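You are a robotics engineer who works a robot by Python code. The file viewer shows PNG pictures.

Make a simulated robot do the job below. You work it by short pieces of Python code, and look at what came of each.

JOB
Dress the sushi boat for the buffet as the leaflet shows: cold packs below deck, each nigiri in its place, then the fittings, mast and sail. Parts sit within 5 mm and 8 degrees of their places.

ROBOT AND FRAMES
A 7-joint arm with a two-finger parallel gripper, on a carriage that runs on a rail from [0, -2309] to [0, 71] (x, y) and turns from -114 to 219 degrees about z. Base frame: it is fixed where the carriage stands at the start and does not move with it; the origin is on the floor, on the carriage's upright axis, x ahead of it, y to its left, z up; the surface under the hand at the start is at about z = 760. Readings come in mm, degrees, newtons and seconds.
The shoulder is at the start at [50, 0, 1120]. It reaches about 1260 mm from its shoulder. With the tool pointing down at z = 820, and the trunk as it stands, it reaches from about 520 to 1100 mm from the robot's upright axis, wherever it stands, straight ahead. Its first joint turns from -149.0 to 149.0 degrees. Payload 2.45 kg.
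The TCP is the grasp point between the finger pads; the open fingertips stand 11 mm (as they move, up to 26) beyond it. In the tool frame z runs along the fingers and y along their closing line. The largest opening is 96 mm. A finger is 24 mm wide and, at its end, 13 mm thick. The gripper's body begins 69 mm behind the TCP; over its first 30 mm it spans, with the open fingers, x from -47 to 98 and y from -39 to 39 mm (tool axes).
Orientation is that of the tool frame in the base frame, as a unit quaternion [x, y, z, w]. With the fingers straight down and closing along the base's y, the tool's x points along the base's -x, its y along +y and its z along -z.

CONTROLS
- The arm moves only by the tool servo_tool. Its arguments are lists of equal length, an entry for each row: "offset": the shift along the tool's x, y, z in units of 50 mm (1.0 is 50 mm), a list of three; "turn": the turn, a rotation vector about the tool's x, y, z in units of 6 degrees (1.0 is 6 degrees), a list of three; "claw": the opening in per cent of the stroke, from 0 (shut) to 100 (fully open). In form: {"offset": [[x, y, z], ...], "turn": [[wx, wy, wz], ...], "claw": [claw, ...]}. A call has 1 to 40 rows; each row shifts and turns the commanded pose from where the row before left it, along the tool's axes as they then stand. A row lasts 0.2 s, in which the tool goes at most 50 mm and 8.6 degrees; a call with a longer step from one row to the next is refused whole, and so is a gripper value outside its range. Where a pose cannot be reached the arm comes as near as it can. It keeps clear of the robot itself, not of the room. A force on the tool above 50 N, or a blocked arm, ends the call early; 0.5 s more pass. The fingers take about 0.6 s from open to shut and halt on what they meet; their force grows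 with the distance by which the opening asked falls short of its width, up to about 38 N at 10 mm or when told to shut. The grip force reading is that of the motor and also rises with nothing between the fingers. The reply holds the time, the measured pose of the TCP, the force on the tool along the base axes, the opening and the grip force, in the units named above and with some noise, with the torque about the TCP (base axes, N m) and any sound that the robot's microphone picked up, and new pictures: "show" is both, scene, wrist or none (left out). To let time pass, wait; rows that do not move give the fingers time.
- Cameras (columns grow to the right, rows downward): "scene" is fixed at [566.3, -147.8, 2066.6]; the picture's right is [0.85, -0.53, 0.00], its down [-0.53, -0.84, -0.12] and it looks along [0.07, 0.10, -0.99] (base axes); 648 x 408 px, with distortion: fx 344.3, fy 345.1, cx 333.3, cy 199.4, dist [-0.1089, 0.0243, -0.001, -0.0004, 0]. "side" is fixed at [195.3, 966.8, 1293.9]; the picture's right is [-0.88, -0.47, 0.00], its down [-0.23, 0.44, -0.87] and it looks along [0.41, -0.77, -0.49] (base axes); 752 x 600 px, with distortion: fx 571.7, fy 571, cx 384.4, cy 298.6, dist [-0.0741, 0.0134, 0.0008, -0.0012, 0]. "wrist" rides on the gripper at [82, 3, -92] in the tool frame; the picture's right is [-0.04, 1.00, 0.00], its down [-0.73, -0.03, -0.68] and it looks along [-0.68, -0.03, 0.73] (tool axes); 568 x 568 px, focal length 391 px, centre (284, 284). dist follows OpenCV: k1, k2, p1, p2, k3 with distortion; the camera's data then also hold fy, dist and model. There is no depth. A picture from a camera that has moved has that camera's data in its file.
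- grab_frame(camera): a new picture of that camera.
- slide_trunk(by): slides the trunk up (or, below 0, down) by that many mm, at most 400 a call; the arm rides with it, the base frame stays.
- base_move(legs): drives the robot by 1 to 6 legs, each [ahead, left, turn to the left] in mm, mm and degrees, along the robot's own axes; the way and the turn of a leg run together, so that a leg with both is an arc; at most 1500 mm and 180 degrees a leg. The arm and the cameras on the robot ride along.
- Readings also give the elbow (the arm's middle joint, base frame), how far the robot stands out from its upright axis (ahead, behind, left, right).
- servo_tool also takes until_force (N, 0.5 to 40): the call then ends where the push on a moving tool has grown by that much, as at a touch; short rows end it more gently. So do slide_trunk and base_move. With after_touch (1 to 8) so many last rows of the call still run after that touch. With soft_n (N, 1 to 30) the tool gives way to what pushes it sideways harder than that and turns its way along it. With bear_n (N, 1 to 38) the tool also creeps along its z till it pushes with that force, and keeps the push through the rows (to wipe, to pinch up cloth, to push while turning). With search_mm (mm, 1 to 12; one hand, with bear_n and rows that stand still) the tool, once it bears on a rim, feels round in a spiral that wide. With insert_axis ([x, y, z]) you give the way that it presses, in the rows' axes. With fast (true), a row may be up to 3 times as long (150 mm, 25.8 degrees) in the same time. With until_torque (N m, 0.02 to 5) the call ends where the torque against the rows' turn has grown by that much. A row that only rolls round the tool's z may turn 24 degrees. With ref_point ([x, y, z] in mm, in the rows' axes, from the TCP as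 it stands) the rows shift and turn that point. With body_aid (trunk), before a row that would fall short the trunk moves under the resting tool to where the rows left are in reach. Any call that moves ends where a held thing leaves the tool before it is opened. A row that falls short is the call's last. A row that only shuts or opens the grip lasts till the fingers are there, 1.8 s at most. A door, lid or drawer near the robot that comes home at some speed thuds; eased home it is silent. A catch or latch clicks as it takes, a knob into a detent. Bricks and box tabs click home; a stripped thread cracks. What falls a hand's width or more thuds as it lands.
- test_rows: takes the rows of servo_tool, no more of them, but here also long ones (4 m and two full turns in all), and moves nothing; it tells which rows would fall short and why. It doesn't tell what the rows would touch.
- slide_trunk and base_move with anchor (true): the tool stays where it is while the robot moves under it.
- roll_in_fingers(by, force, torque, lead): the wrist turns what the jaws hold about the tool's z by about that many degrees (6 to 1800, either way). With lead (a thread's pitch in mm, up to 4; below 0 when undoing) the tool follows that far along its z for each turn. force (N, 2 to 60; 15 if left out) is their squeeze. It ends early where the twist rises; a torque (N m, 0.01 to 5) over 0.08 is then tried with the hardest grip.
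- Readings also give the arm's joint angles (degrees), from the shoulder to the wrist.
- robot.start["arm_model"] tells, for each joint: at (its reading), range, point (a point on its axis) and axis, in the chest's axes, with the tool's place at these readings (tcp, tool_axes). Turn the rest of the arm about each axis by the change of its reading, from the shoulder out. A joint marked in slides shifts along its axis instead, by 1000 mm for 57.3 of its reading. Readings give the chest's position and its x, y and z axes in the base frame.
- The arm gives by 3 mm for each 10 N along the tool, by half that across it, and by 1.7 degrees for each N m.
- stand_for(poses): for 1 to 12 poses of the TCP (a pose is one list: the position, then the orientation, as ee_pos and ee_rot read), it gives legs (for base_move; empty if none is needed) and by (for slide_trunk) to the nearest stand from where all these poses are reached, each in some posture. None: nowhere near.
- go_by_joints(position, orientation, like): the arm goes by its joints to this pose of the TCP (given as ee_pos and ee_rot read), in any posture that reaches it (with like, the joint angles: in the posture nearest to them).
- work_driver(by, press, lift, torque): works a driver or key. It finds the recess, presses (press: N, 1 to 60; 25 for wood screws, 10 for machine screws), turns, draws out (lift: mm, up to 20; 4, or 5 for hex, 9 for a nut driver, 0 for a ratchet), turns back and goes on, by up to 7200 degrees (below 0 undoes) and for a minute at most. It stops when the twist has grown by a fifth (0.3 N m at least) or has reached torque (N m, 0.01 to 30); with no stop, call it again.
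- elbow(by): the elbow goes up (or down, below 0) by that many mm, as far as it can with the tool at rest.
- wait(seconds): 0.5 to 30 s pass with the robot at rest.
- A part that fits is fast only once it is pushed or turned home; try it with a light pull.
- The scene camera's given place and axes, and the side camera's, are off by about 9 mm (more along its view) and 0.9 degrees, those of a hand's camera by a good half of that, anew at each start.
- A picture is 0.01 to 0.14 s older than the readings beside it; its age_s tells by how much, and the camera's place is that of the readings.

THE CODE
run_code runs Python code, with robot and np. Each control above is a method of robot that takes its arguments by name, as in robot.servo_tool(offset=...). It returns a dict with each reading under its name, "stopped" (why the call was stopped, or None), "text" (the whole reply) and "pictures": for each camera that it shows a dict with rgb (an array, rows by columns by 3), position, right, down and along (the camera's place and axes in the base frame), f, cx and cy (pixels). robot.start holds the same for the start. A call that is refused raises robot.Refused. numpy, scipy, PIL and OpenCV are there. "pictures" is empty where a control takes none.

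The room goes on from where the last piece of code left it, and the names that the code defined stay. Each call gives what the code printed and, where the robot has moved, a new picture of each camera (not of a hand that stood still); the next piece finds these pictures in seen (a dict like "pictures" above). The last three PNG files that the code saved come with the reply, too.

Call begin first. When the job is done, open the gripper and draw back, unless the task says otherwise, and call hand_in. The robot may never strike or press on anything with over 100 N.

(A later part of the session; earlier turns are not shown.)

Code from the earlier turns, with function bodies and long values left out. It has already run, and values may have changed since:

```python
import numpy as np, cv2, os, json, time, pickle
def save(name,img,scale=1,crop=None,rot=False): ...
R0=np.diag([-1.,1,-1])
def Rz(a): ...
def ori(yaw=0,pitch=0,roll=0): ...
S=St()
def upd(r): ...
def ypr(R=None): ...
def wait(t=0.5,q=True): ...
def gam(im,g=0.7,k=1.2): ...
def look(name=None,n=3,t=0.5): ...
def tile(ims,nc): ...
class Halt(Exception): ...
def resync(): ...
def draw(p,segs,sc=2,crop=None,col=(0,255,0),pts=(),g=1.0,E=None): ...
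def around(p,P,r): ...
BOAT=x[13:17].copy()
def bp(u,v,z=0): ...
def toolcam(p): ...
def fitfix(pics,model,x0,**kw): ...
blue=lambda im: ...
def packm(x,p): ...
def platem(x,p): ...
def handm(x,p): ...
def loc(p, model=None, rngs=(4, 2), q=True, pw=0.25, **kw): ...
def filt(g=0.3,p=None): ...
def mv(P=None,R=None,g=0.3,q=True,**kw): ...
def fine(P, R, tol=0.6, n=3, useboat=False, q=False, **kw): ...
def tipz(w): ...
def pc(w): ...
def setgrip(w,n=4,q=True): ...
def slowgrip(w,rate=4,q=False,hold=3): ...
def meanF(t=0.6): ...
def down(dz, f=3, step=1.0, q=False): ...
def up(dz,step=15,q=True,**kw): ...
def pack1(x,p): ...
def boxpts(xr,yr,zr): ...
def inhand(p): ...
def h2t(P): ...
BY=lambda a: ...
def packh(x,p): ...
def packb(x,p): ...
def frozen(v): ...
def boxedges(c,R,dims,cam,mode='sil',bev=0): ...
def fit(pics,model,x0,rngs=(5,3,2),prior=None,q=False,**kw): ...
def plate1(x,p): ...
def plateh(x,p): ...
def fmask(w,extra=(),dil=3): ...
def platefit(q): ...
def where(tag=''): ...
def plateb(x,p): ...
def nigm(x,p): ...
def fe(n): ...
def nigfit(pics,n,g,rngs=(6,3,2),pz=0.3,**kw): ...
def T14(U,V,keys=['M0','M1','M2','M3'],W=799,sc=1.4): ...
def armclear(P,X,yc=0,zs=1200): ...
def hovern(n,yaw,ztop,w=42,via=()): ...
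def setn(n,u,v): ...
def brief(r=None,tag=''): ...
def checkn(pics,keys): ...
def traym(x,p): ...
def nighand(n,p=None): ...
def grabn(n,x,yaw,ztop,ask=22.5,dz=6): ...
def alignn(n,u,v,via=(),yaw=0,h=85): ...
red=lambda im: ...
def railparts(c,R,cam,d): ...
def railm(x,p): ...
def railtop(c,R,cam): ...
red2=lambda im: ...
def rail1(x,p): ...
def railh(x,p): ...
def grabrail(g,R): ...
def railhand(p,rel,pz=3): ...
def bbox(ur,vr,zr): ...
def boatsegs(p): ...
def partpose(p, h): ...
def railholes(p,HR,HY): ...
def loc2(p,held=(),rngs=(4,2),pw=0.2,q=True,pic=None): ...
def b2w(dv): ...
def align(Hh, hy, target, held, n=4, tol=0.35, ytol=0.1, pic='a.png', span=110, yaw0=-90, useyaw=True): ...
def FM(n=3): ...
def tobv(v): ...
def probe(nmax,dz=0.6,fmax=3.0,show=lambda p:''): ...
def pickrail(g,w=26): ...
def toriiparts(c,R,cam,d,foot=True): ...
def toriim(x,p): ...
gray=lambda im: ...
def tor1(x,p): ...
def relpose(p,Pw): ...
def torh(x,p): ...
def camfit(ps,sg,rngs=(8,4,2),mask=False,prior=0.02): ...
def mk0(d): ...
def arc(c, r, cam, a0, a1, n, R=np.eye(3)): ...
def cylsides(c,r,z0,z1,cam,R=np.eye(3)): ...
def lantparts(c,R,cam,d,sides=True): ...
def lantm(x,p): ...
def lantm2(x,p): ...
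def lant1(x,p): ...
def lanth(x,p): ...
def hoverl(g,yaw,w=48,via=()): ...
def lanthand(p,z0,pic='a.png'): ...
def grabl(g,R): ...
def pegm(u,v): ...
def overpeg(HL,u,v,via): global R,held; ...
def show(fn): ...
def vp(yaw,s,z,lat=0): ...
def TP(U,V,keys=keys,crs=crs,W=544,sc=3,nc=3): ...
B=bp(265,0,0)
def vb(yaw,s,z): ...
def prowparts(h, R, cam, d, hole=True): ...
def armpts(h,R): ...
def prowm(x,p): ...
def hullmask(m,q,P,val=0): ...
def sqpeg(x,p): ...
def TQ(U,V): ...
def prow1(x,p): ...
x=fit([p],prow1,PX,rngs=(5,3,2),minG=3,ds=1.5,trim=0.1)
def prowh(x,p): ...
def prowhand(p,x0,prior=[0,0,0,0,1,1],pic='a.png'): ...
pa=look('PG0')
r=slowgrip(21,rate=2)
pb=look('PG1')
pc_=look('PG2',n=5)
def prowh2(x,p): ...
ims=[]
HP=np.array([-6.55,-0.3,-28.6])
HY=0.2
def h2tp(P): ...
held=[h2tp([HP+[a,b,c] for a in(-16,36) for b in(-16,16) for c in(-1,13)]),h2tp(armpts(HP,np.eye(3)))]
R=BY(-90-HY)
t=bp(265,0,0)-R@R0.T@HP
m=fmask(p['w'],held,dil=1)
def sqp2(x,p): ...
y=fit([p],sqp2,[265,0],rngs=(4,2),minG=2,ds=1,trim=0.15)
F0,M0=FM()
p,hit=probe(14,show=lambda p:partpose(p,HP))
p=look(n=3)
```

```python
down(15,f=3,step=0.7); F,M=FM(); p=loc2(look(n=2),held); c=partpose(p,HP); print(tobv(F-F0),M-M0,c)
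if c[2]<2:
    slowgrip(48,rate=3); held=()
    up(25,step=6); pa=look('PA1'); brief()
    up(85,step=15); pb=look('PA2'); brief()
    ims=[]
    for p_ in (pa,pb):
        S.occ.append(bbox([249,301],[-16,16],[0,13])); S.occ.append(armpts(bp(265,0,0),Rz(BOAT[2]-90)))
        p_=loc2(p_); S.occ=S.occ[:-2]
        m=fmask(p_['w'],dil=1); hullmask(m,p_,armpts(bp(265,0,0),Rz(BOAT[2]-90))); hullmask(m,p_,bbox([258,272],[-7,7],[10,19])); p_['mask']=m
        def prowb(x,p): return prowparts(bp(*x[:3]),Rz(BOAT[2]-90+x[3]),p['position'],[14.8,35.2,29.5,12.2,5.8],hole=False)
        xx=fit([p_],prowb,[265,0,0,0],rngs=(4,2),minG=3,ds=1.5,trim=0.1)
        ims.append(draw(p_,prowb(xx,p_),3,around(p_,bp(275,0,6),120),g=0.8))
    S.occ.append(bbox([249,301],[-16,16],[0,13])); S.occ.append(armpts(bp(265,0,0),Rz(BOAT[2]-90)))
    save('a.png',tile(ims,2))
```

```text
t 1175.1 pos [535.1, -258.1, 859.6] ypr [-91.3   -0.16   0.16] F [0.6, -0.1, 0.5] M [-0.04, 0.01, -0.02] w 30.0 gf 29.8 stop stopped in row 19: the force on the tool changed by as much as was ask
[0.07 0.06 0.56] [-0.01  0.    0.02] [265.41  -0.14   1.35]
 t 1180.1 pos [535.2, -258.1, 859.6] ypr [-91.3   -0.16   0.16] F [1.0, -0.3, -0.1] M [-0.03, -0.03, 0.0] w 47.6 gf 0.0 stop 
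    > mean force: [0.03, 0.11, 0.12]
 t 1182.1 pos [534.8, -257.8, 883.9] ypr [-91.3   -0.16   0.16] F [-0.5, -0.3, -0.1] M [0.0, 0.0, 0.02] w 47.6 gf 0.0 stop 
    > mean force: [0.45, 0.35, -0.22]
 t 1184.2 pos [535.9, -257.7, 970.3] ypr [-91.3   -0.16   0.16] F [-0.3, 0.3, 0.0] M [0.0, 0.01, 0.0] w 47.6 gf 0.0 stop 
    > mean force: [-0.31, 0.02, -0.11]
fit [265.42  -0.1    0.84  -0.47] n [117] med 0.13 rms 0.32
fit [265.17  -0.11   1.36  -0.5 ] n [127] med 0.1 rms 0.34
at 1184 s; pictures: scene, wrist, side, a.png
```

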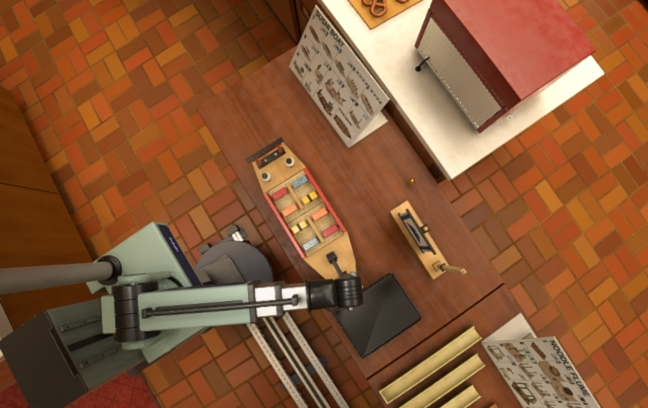

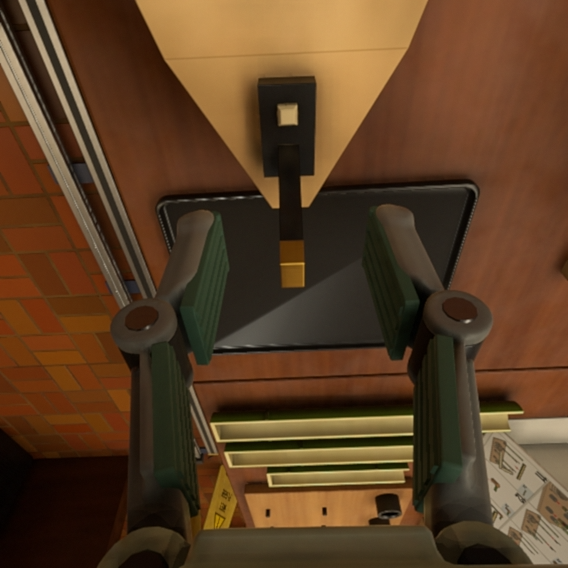

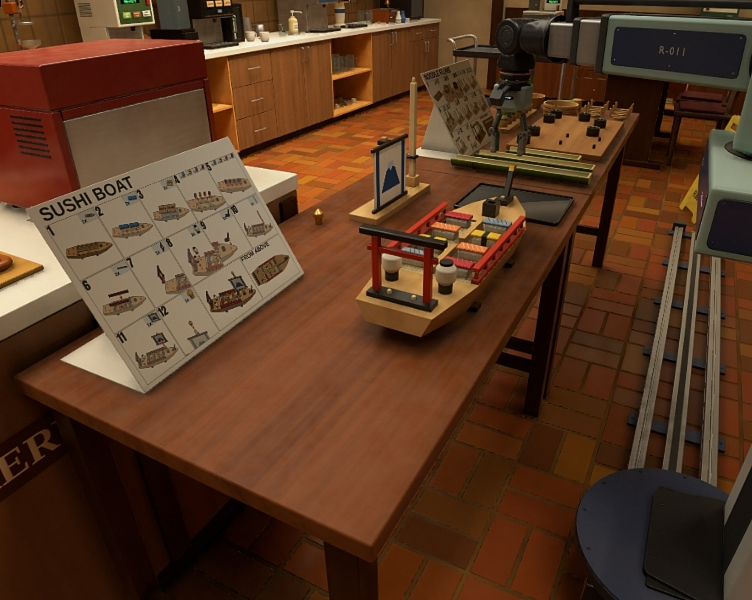

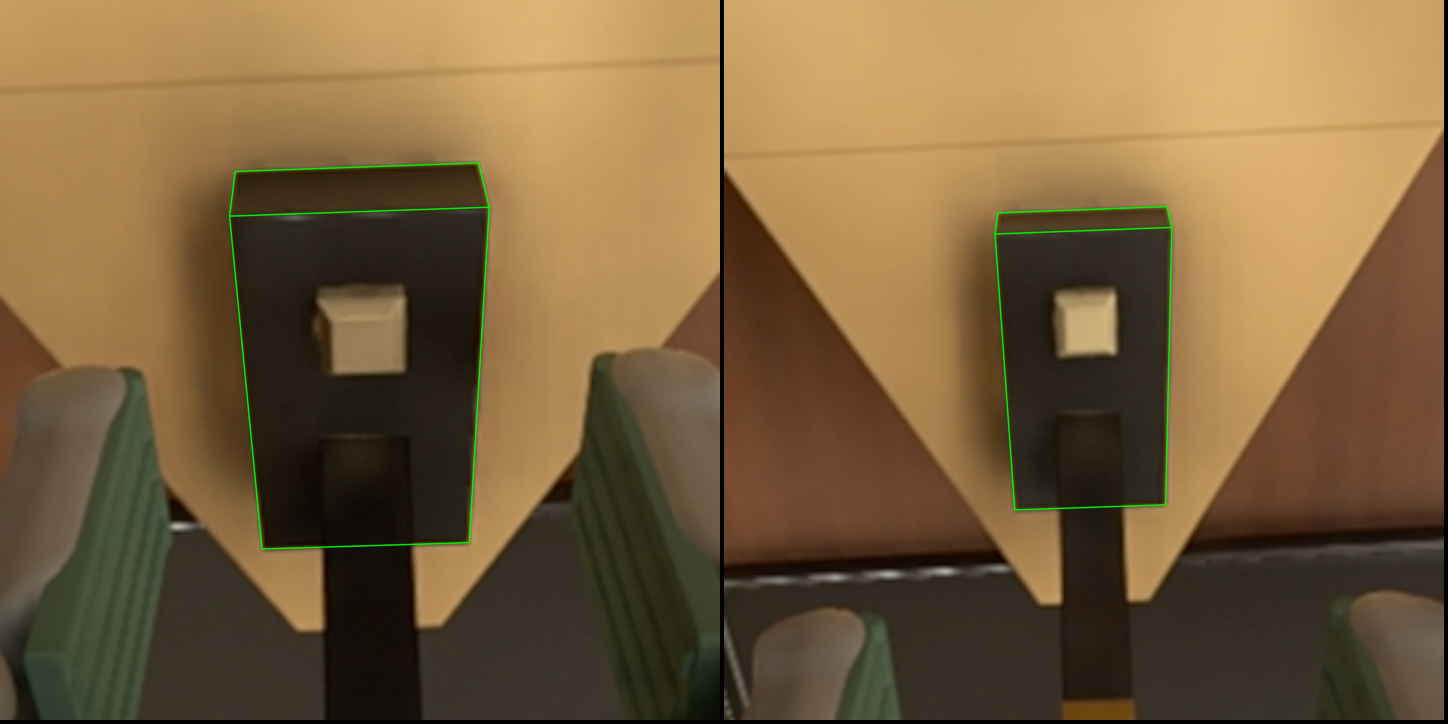

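```python
print(robot.start['arm_model'])
print(list(S.pics.keys()))
for k in ['M0','M1','M2','M3','T0','T1','T2','T3','N0','N1','N2','N3','N4','B0r','B7r','R0','R1','R2','R3','R4']:
    p=S.pics[k]; print(k,p['T'],ypr(p['TR']))
save('a.png',tile([S.pics[k]['rgb'] for k in ['M0','M1','M2','M3','T0','T1','T2','T3','R0']],3)[:,:1712])
save('b.png',tile([S.pics[k]['rgb'] for k in ['N0','N1','N2','N3','N4','R1','R2','R3','R4']],3)[:,:1712])
```

```text
{'at': [-3.53, 103.59, 4.27, 4.24, -0.01, -103.59, 3.53], 'range': [[-147.0, 147.0], [38.0, 138.0], [0.0, 17.0], [0.0, 17.0], [-164.0, 164.0], [-115.0, 115.0], [-172.0, 172.0]], 'point': [[50.0, 0.0, -130.0], [50.0, 0.0, 0.0], [452.2, 24.8, 97.4], [543.4, 30.4, 119.5], [543.4, 30.4, 119.5], [640.5, 36.4, 143.0], [640.5, 36.4, 78.0]], 'axis': [[0.0, 0.0, -1.0], [0.0615, -0.9981, 0.0], [0.9702, 0.0598, 0.2349], [0.9702, 0.0598, 0.2349], [0.9702, 0.0598, 0.2349], [0.0615, -0.9981, 0.0001], [0.0, -0.0001, -1.0]], 'slides': [False, False, True, True, False, False, False], 'tcp': [640.5, 36.4, -73.6], 'tool_axes': [[-1.0, 0.0001, 0.0], [0.0001, 1.0, -0.0001], [0.0, -0.0001, -1.0]]}
['L0', 'L1', 'L2', 'L3', 'P12', 'P11', 'P6', 'P7', 'P8', 'P9', 'P10', 'P5', 'P4', 'P3', 'P2', 'P1', 'C0', 'C1', 'C2', 'C3', 'C4', 'C5', 'C6', 'C7', 'C8', 'C9', 'C10', 'C11', 'C12', 'V0', 'V1', 'V2', 'V3', 'V4', 'B0', 'B1', 'B2', 'B3', 'B4', 'B5', 'B6', 'B7', 'B0r', 'B1r', 'B2r', 'B3r', 'B4r', 'B5r', 'B6r', 'B7r', 'G100', 'G80', 'G60', 'G45', 'G30', 'G15', 'G0', 'K0', 'K1', 'K2', 'K3', 'pk_g', 'pk_h', 'pk1', 'pk_g2', 'pk2', 'pl_g', 'pl1', 'pl2', 'N0', 'N1', 'N2', 'N3', 'N4', 'M0', 'M1', 'M2', 'M3', 'n_g', 'row1', 'rim', 'row2', 'row3', 'R0', 'R1', 'R2', 'R3', 'R4', 'T2', 'T0', 'T1', 'T3', 'tor_g', 'tor_l', 'tor_l2', 'A0', 'A1', 'LA1', 'LA2', 'SL0', 'LB1',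 'LB2', 'P0', 'Q0', 'Q1', 'Q2', 'Q3', 'PG0', 'PG1', 'PG2', 'PA1', 'PA2']
M0 [ 639.06 -450.15  999.98] [ 0.13 10.18 -0.39]
M1 [ 661.59 -270.9  1008.85] [-9.73 10.03 -0.24]
M2 [ 800.13 -170.21 1040.82] [-60.17   0.     0.21]
M3 [ 959.32 -269.49 1019.54] [-89.57  -0.26  -0.05]
T0 [878.64  -4.61 975.51] [-99.76   0.18  -0.28]
T1 [909.13 -71.86 974.88] [74.79  0.14 -0.23]
T2 [848.63 -10.41 945.82] [-14.9  -0.2   0.2]
T3 [897.66 -78.52 954.93] [30.03  0.14 -0.2 ]
N0 [ 484.99 -383.51  940.34] [-90.15 -14.82   0.02]
N1 [ 632.33 -454.54  938.24] [-89.72 -14.85  -0.17]
N2 [ 673.9  -517.25  936.53] [  0.2  -15.16   0.32]
N3 [ 525.8  -497.75  936.96] [  0.21 -15.2    0.26]
N4 [ 675.86 -586.58  939.6 ] [ 69.97 -14.91   0.01]
B0r [ 532.23 -275.75  990.35] [ 90.15 -15.05  -0.34]
B7r [ 539.36 -254.9   990.25] [-89.87 -14.74   0.09]
R0 [680.73  53.22 909.  ] [-0.12 -4.91 -0.18]
R1 [719.32 154.66 856.36] [-0.12 -0.14  0.18]
R2 [700.9  -38.03 866.24] [-0.1  -0.11  0.11]
R3 [721.48 153.51 902.83] [-89.86 -10.07   0.21]
R4 [697.14 -67.68 904.05] [ 90.   -10.14  -0.26]
at 1184 s; pictures: a.png, b.png
```

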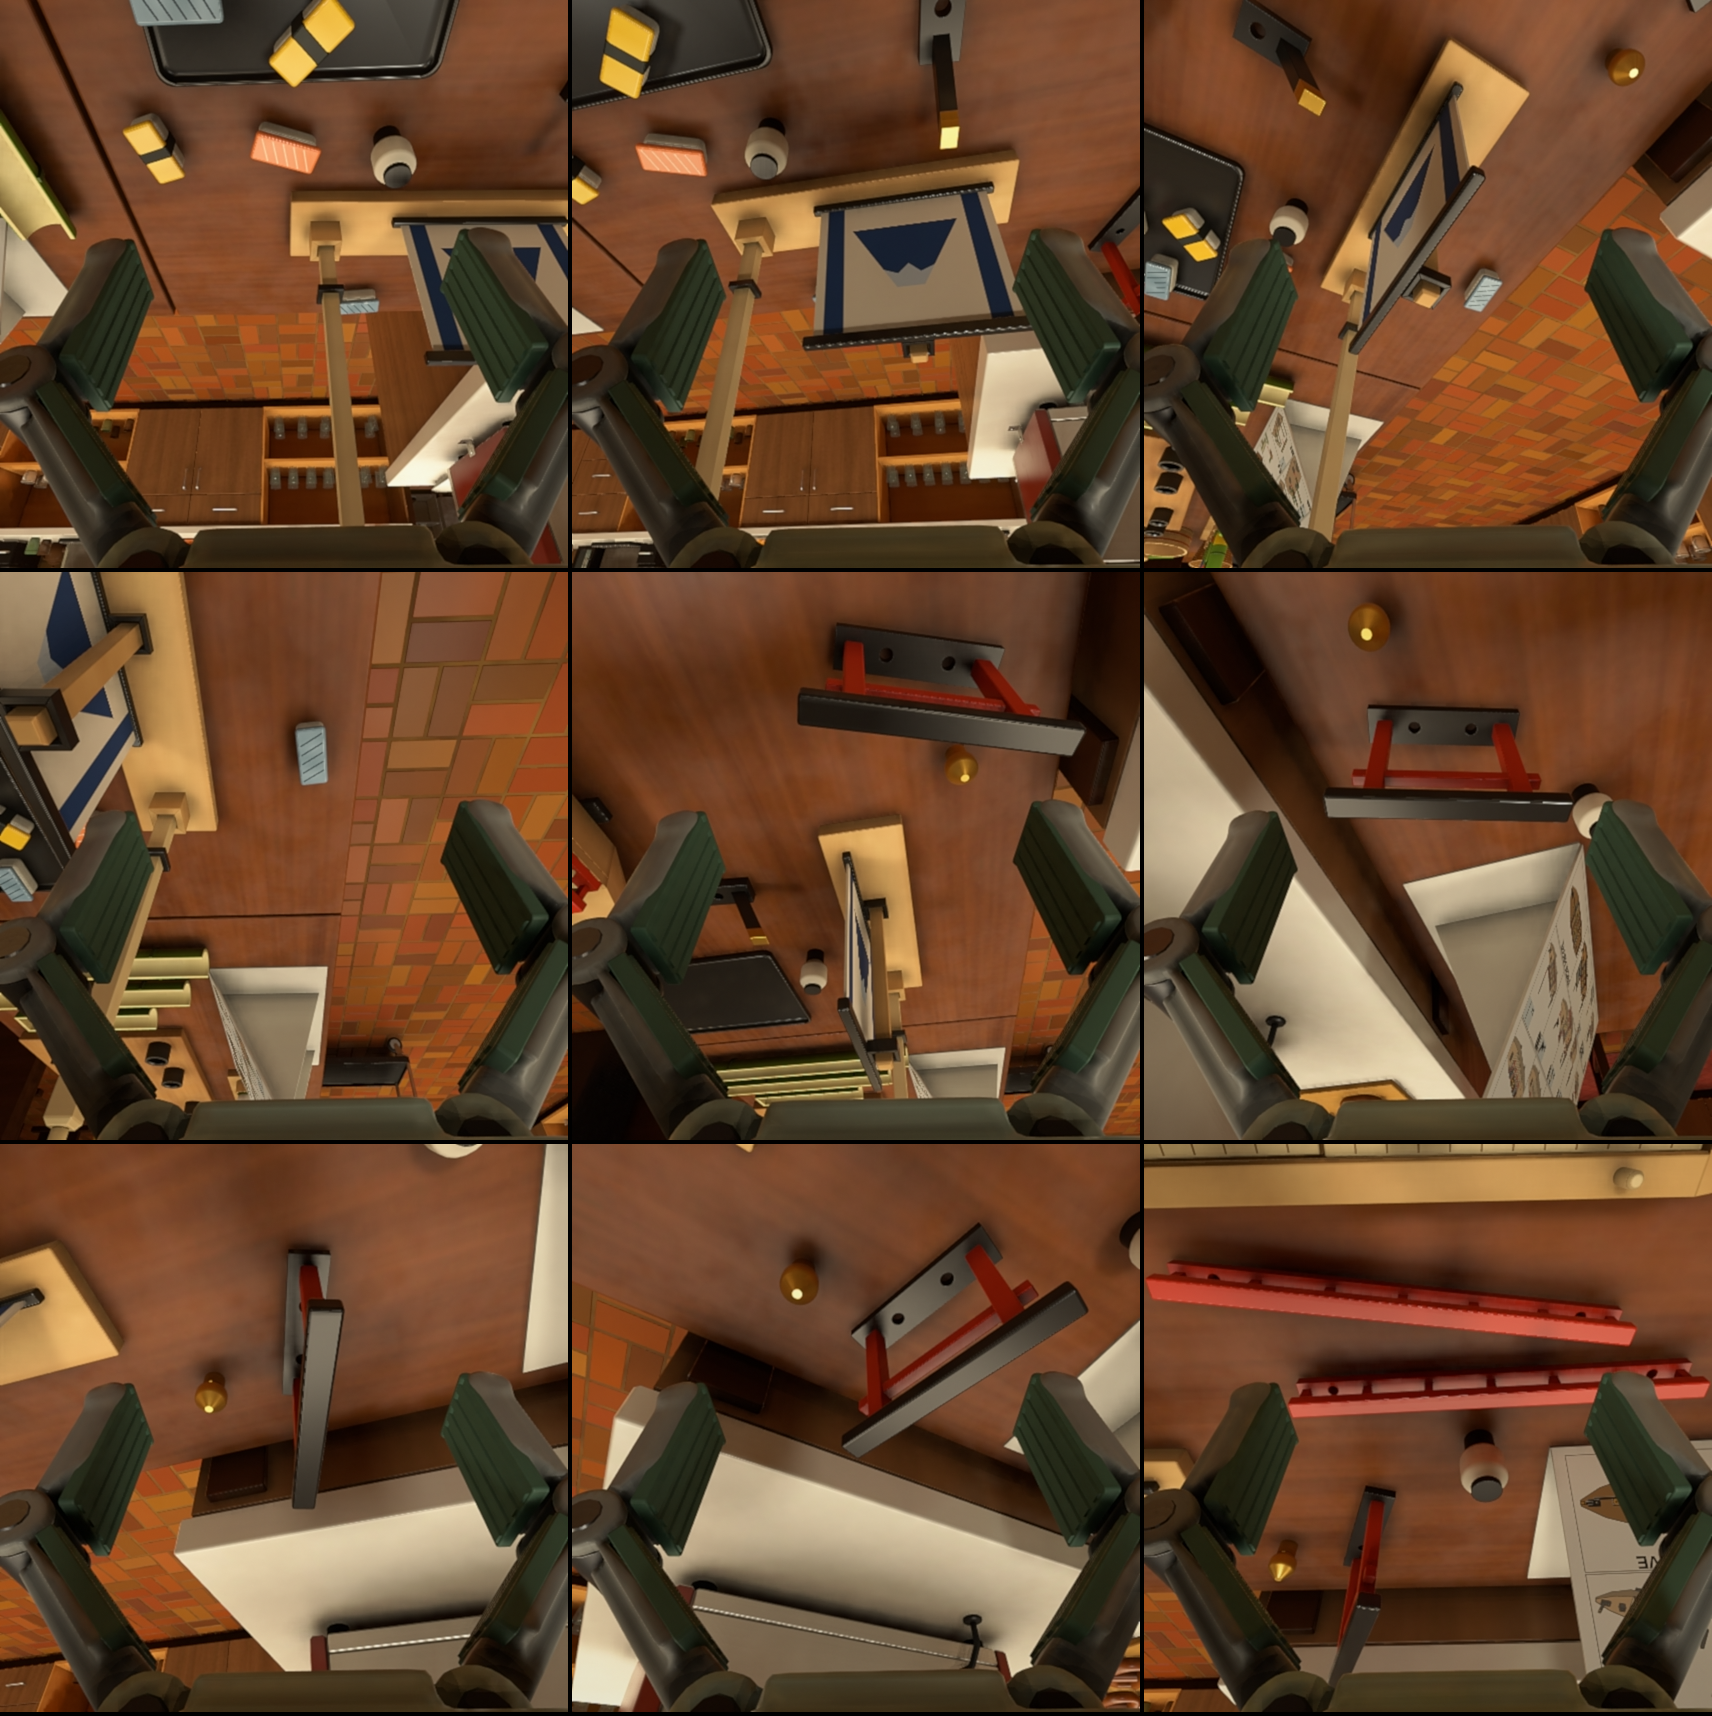

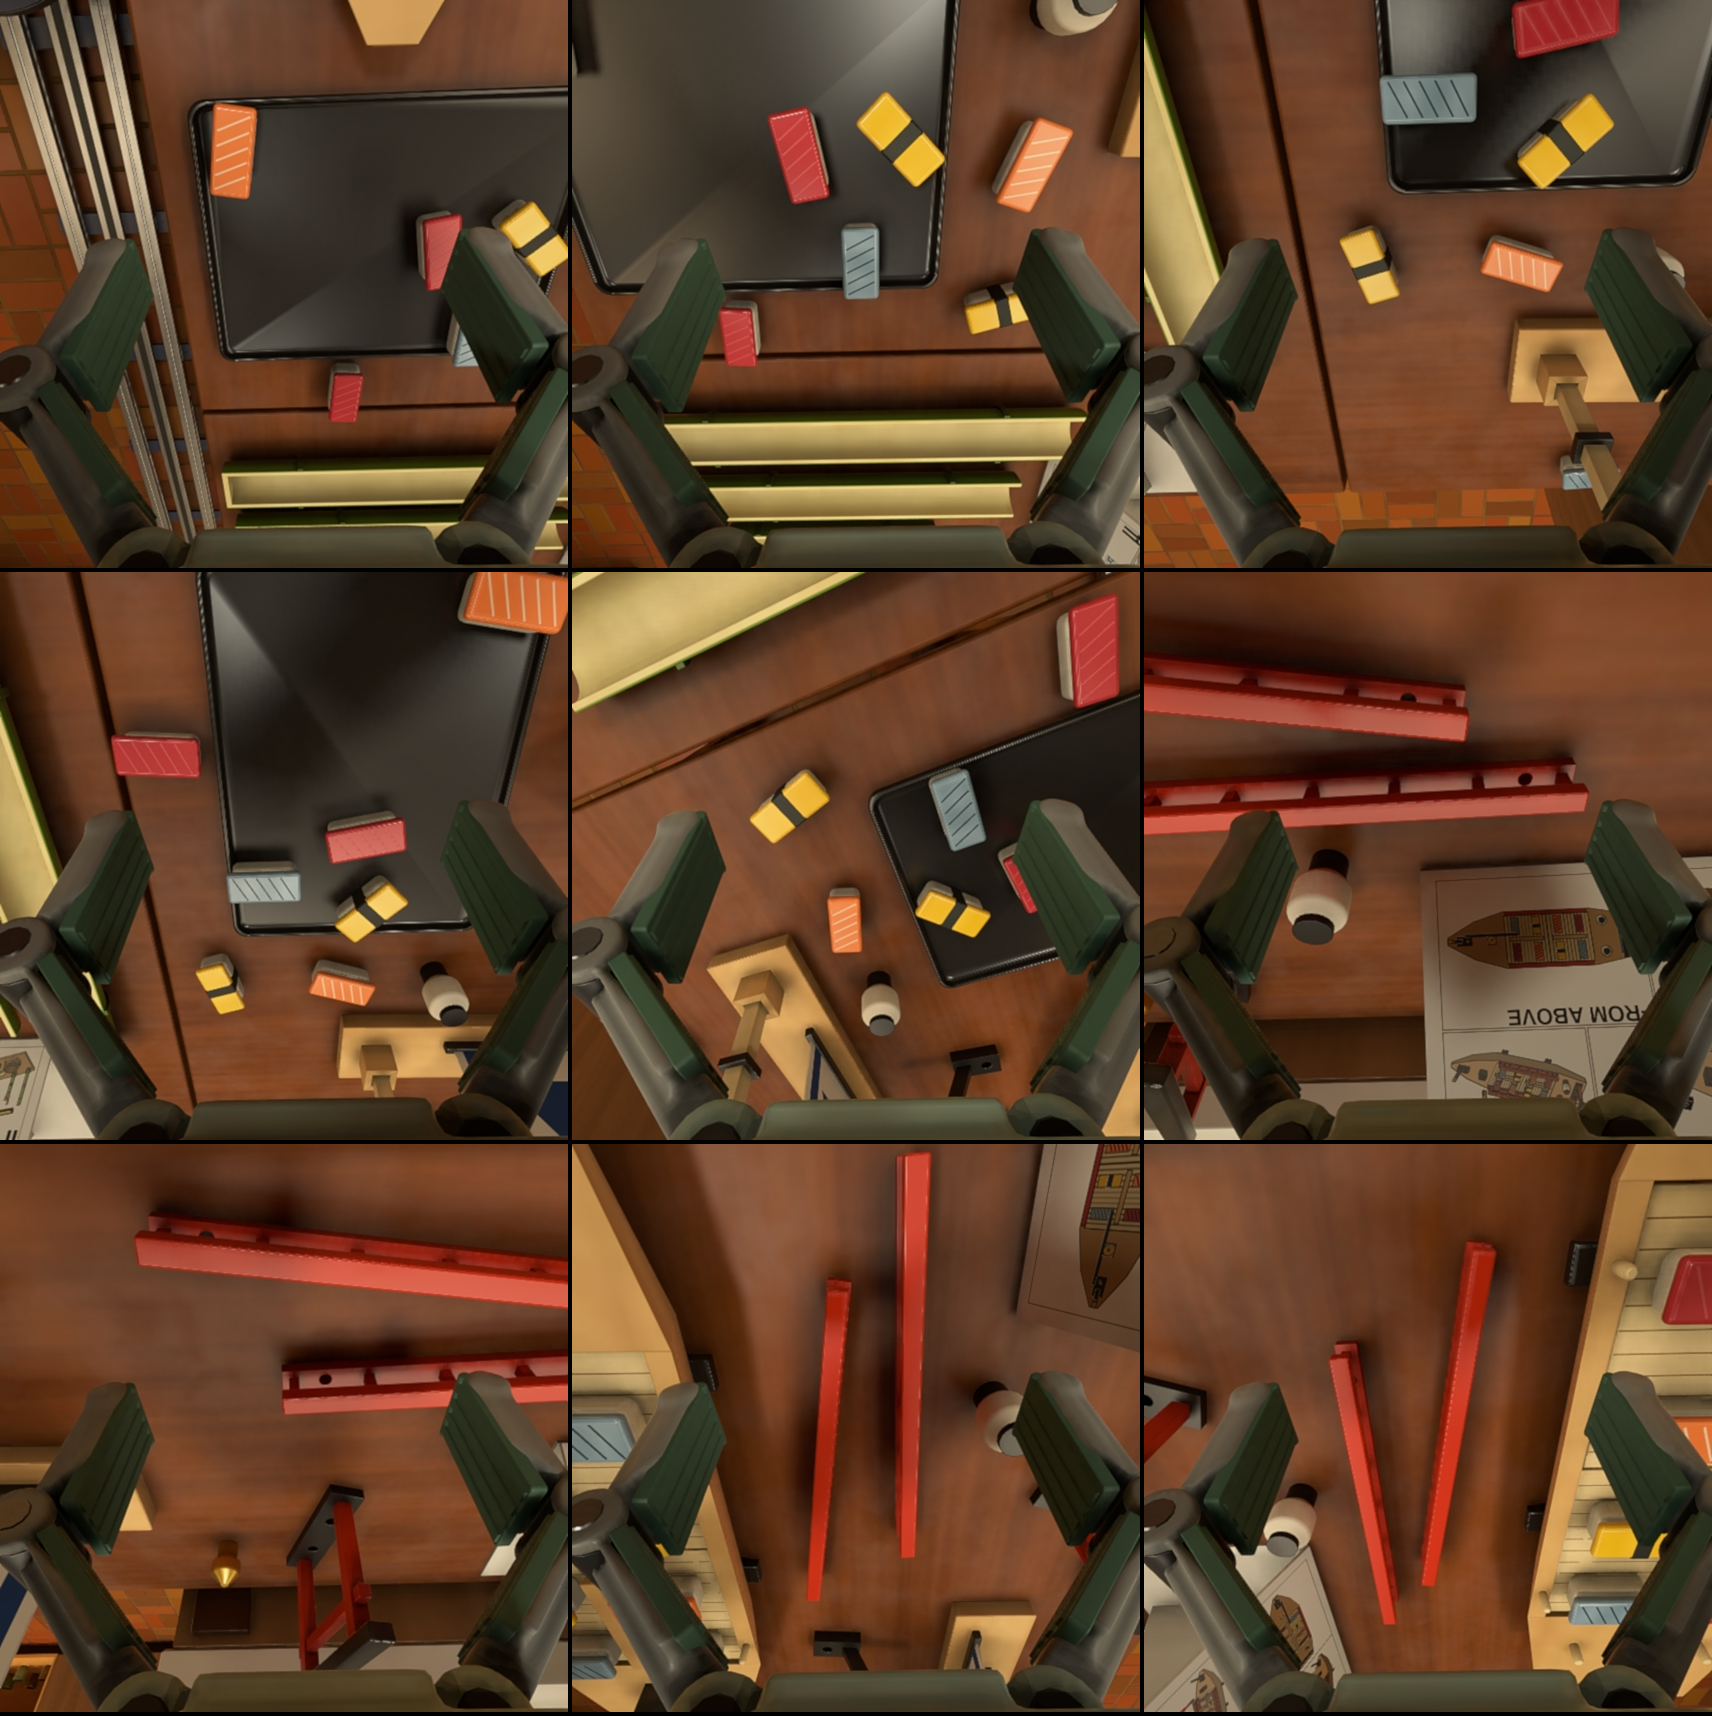

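```python
ims=[cv2.resize(gam(S.pics[k]['rgb'][::-1,::-1].copy()),None,fx=1.45,fy=1.45,interpolation=cv2.INTER_CUBIC) for k in ['P9','P10','P11','P12']]
save('a.png',tile(ims,2))
p=S.pics['R1']; im=p['rgb'][280:420,290:568][::-1,::-1].copy(); save('b.png',cv2.resize(gam(im),None,fx=5,fy=5,interpolation=cv2.INTER_CUBIC))
```

```text
at 1184 s; pictures: a.png, b.png
```

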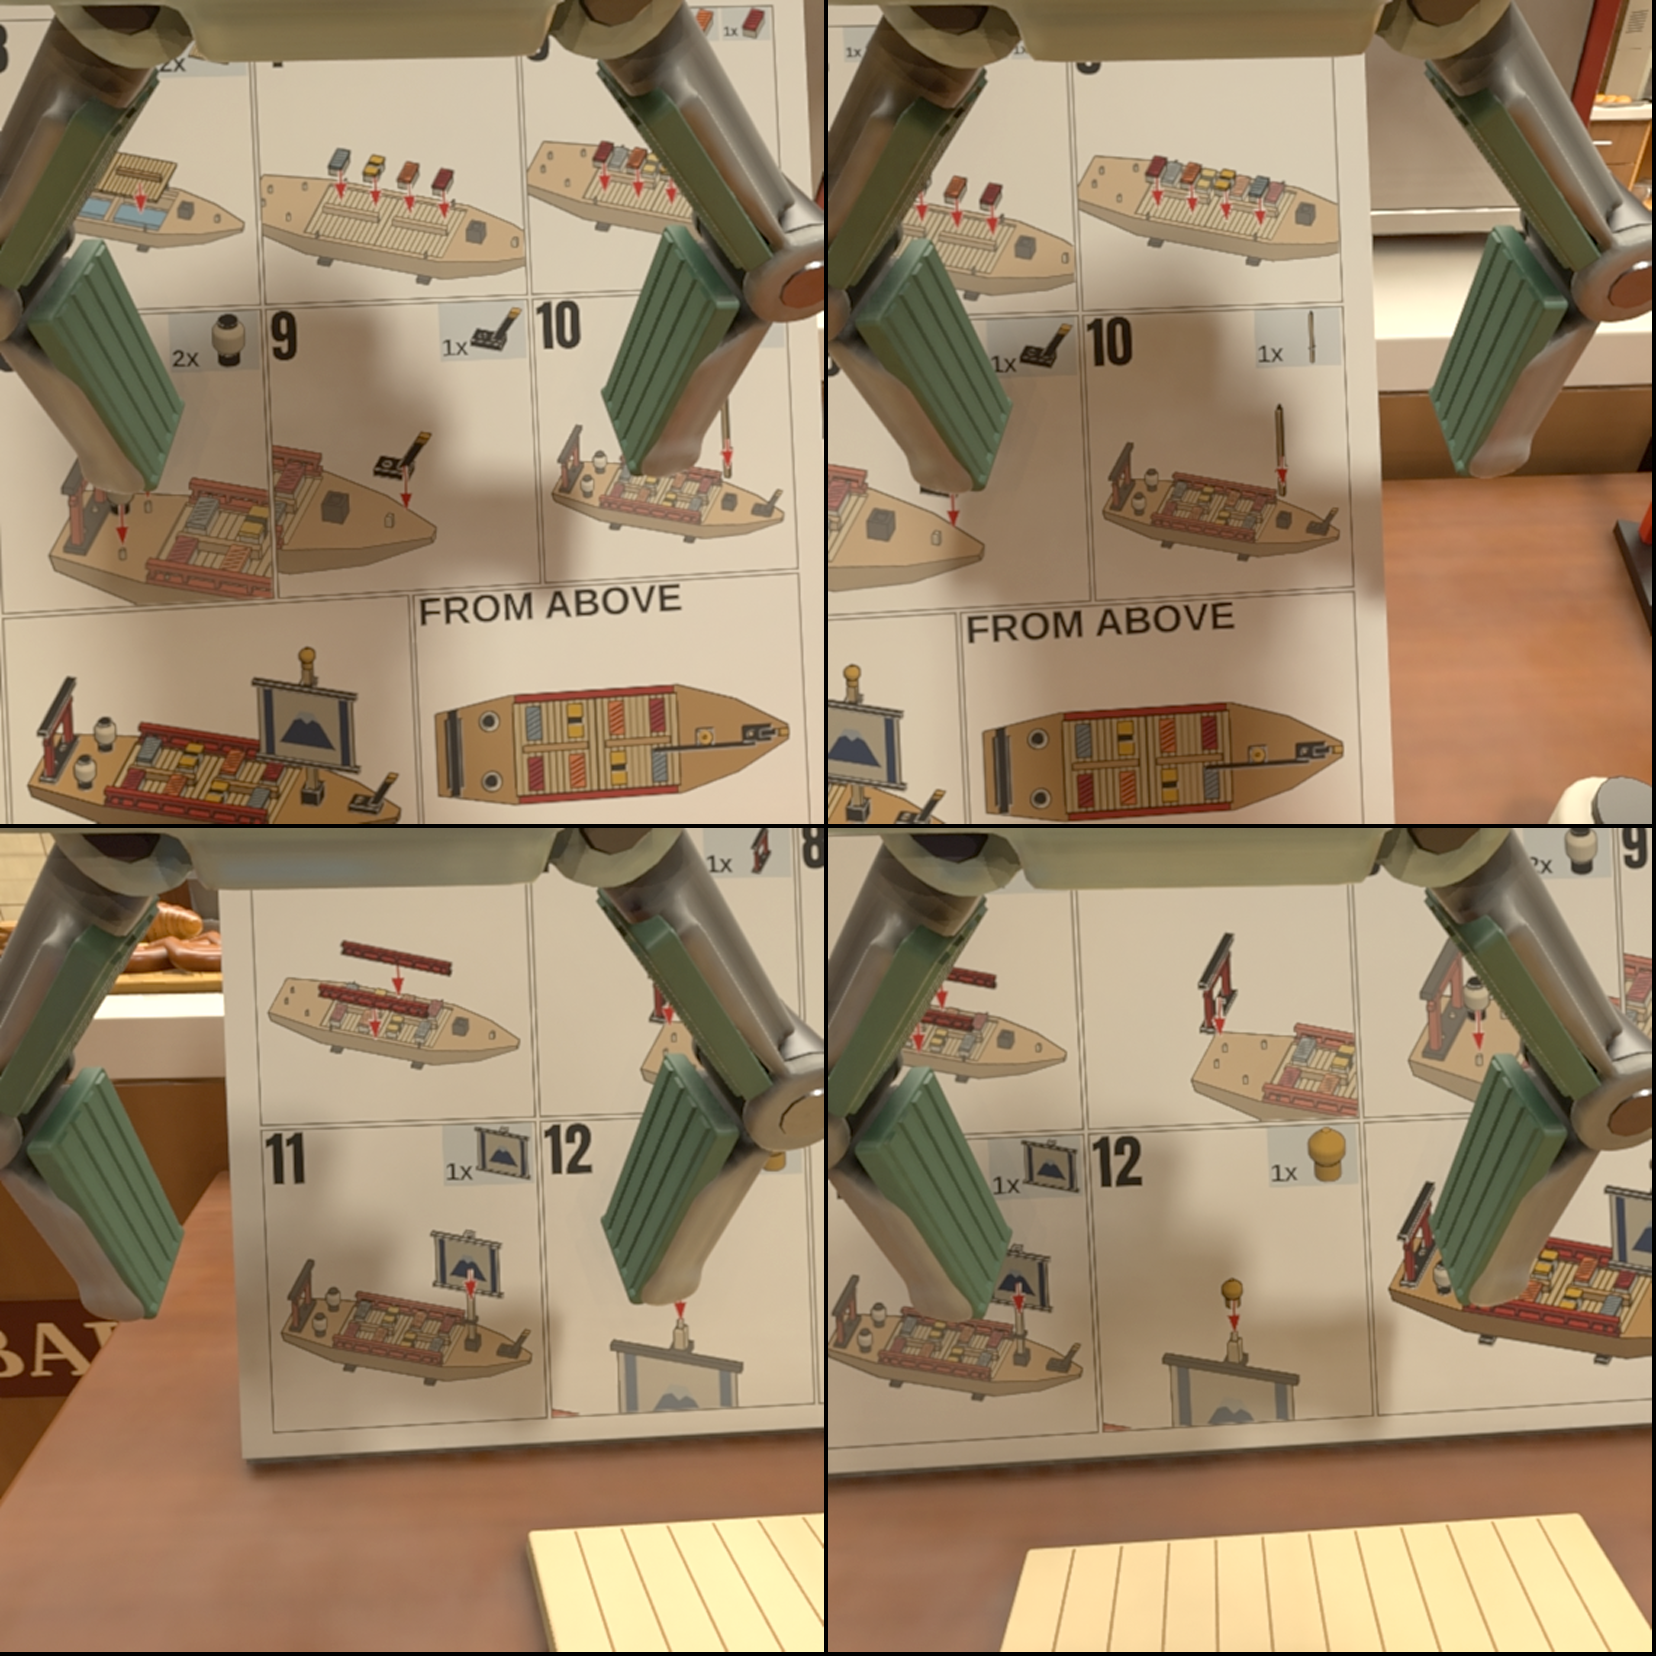

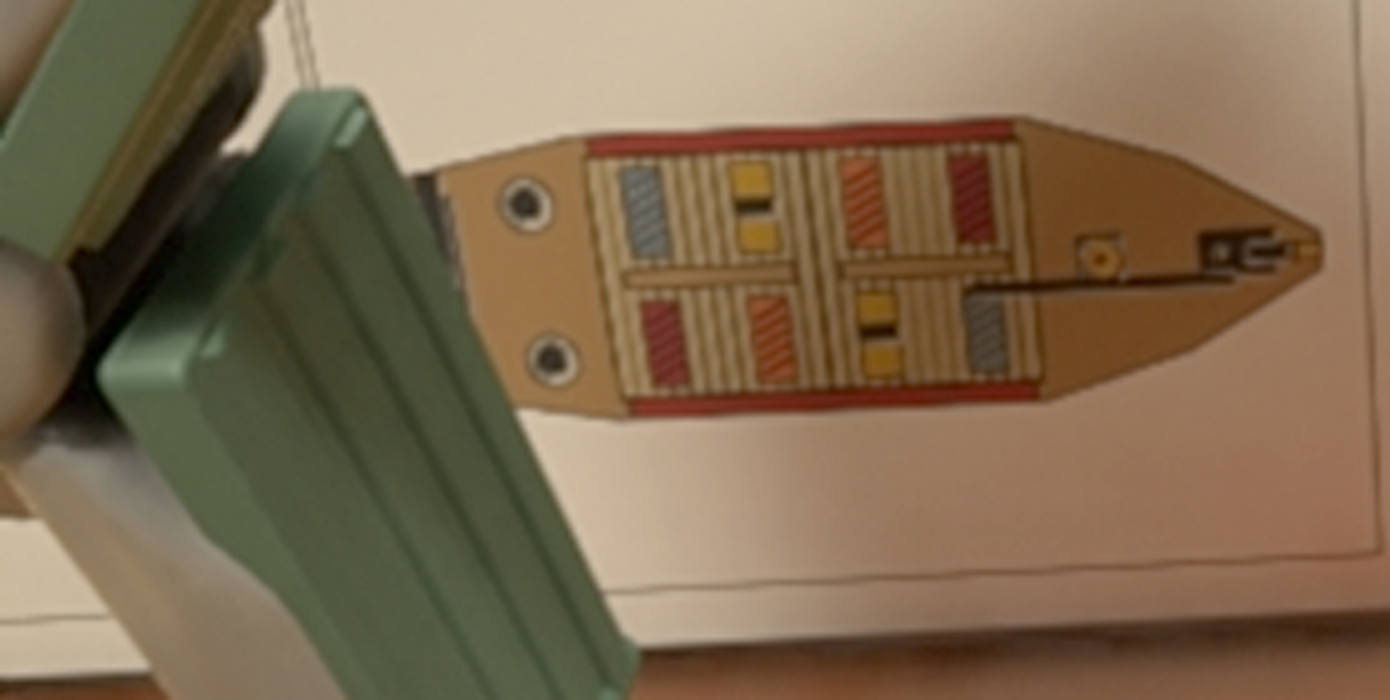

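```python
mv([620,-30,1080],ori(0),via=[(S.cp+[0,0,60],S.cR)],claw=100)
r=upd(robot.base_move(legs=[[0,-600,0]])); brief(r); wait(0.5); resync(); print(r['robot x, y, heading'],r['chest position'],S.cp,ypr(S.cR))
```

```text
t 1192.1 pos [618.3, -622.9, 1080.0] ypr [ 0.46 -0.12 -0.11] F [-0.5, -0.7, -0.6] M [-0.03, 0.0, 0.0] w 95.7 gf 0.1 stop 
[-2.0, -607.7, 1.0] [0.3, -608.6, 1200.4] [ 618.97 -623.2  1080.35] [ 0.46 -0.1  -0.16]
at 1193 s; pictures: scene, wrist, side
```

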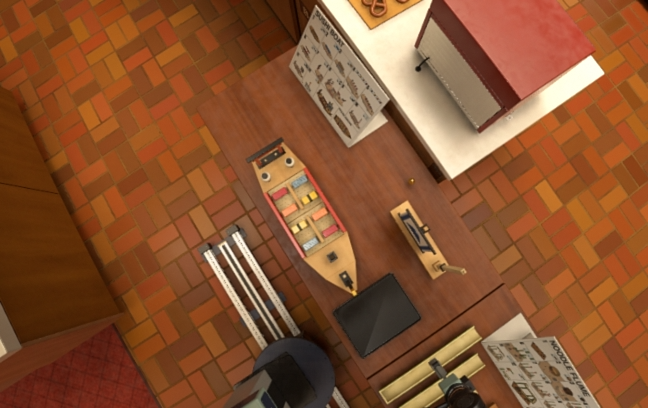

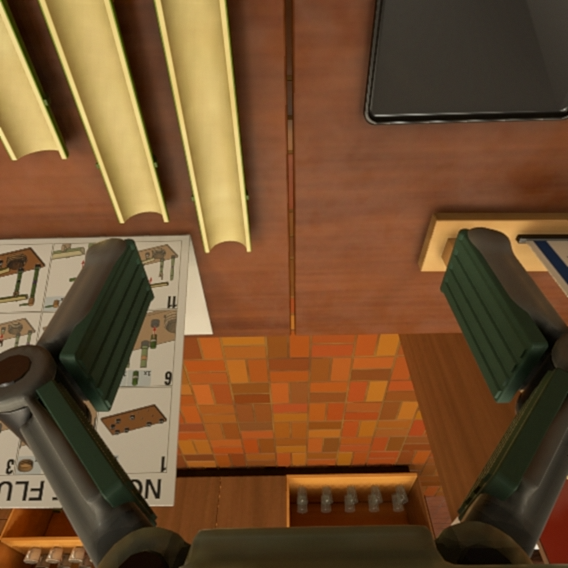

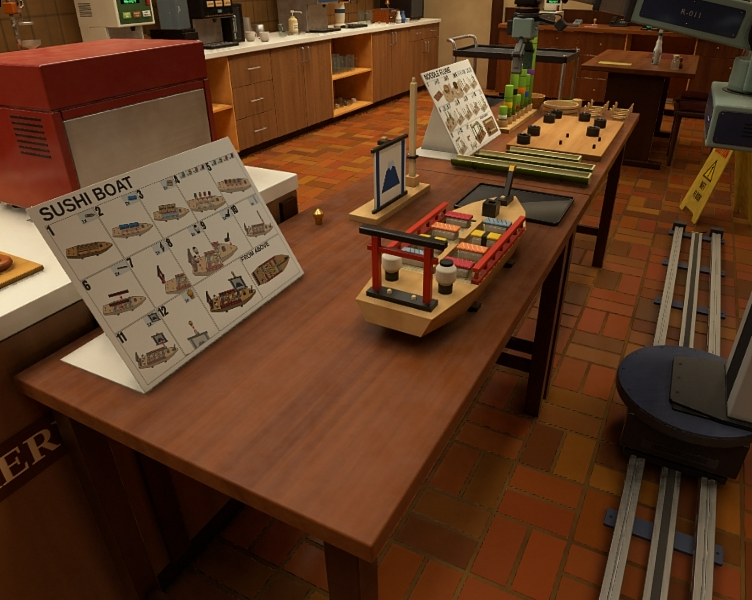

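```python
mv([730,-417,890],ori(0),via=[(np.array([680,-430,1000.]),ori(0))]); look('MA0')
mv([725,-417,1000],ori(0)); look('MA1')
mv([740,-417,1090],ori(0)); look('MA2')
mv([790,-417,1125],ori(0),via=[(np.array([740,-417,1125.]),ori(0))]); look('MA3')
mv([835,-417,1125],ori(0)); look('MA4')
mv([839,-375,1125],ori(-90)); look('MA5')
mv([839,-412,1125],ori(-90)); look('MA6'); brief()
ks=['MA%d'%i for i in range(7)]
save('a.png',tile([S.pics[k]['rgb'] for k in ks],3)[:,:1712])
```

```text
t 1211.5 pos [839.3, -411.0, 1125.3] ypr [-89.92   0.16  -0.  ] F [-0.2, -1.1, 0.0] M [-0.04, -0.01, 0.01] w 95.7 gf 0.0 stop 
    > mean force: [0.36, 0.15, -0.05]
at 1212 s; pictures: scene, wrist, side, a.png
```

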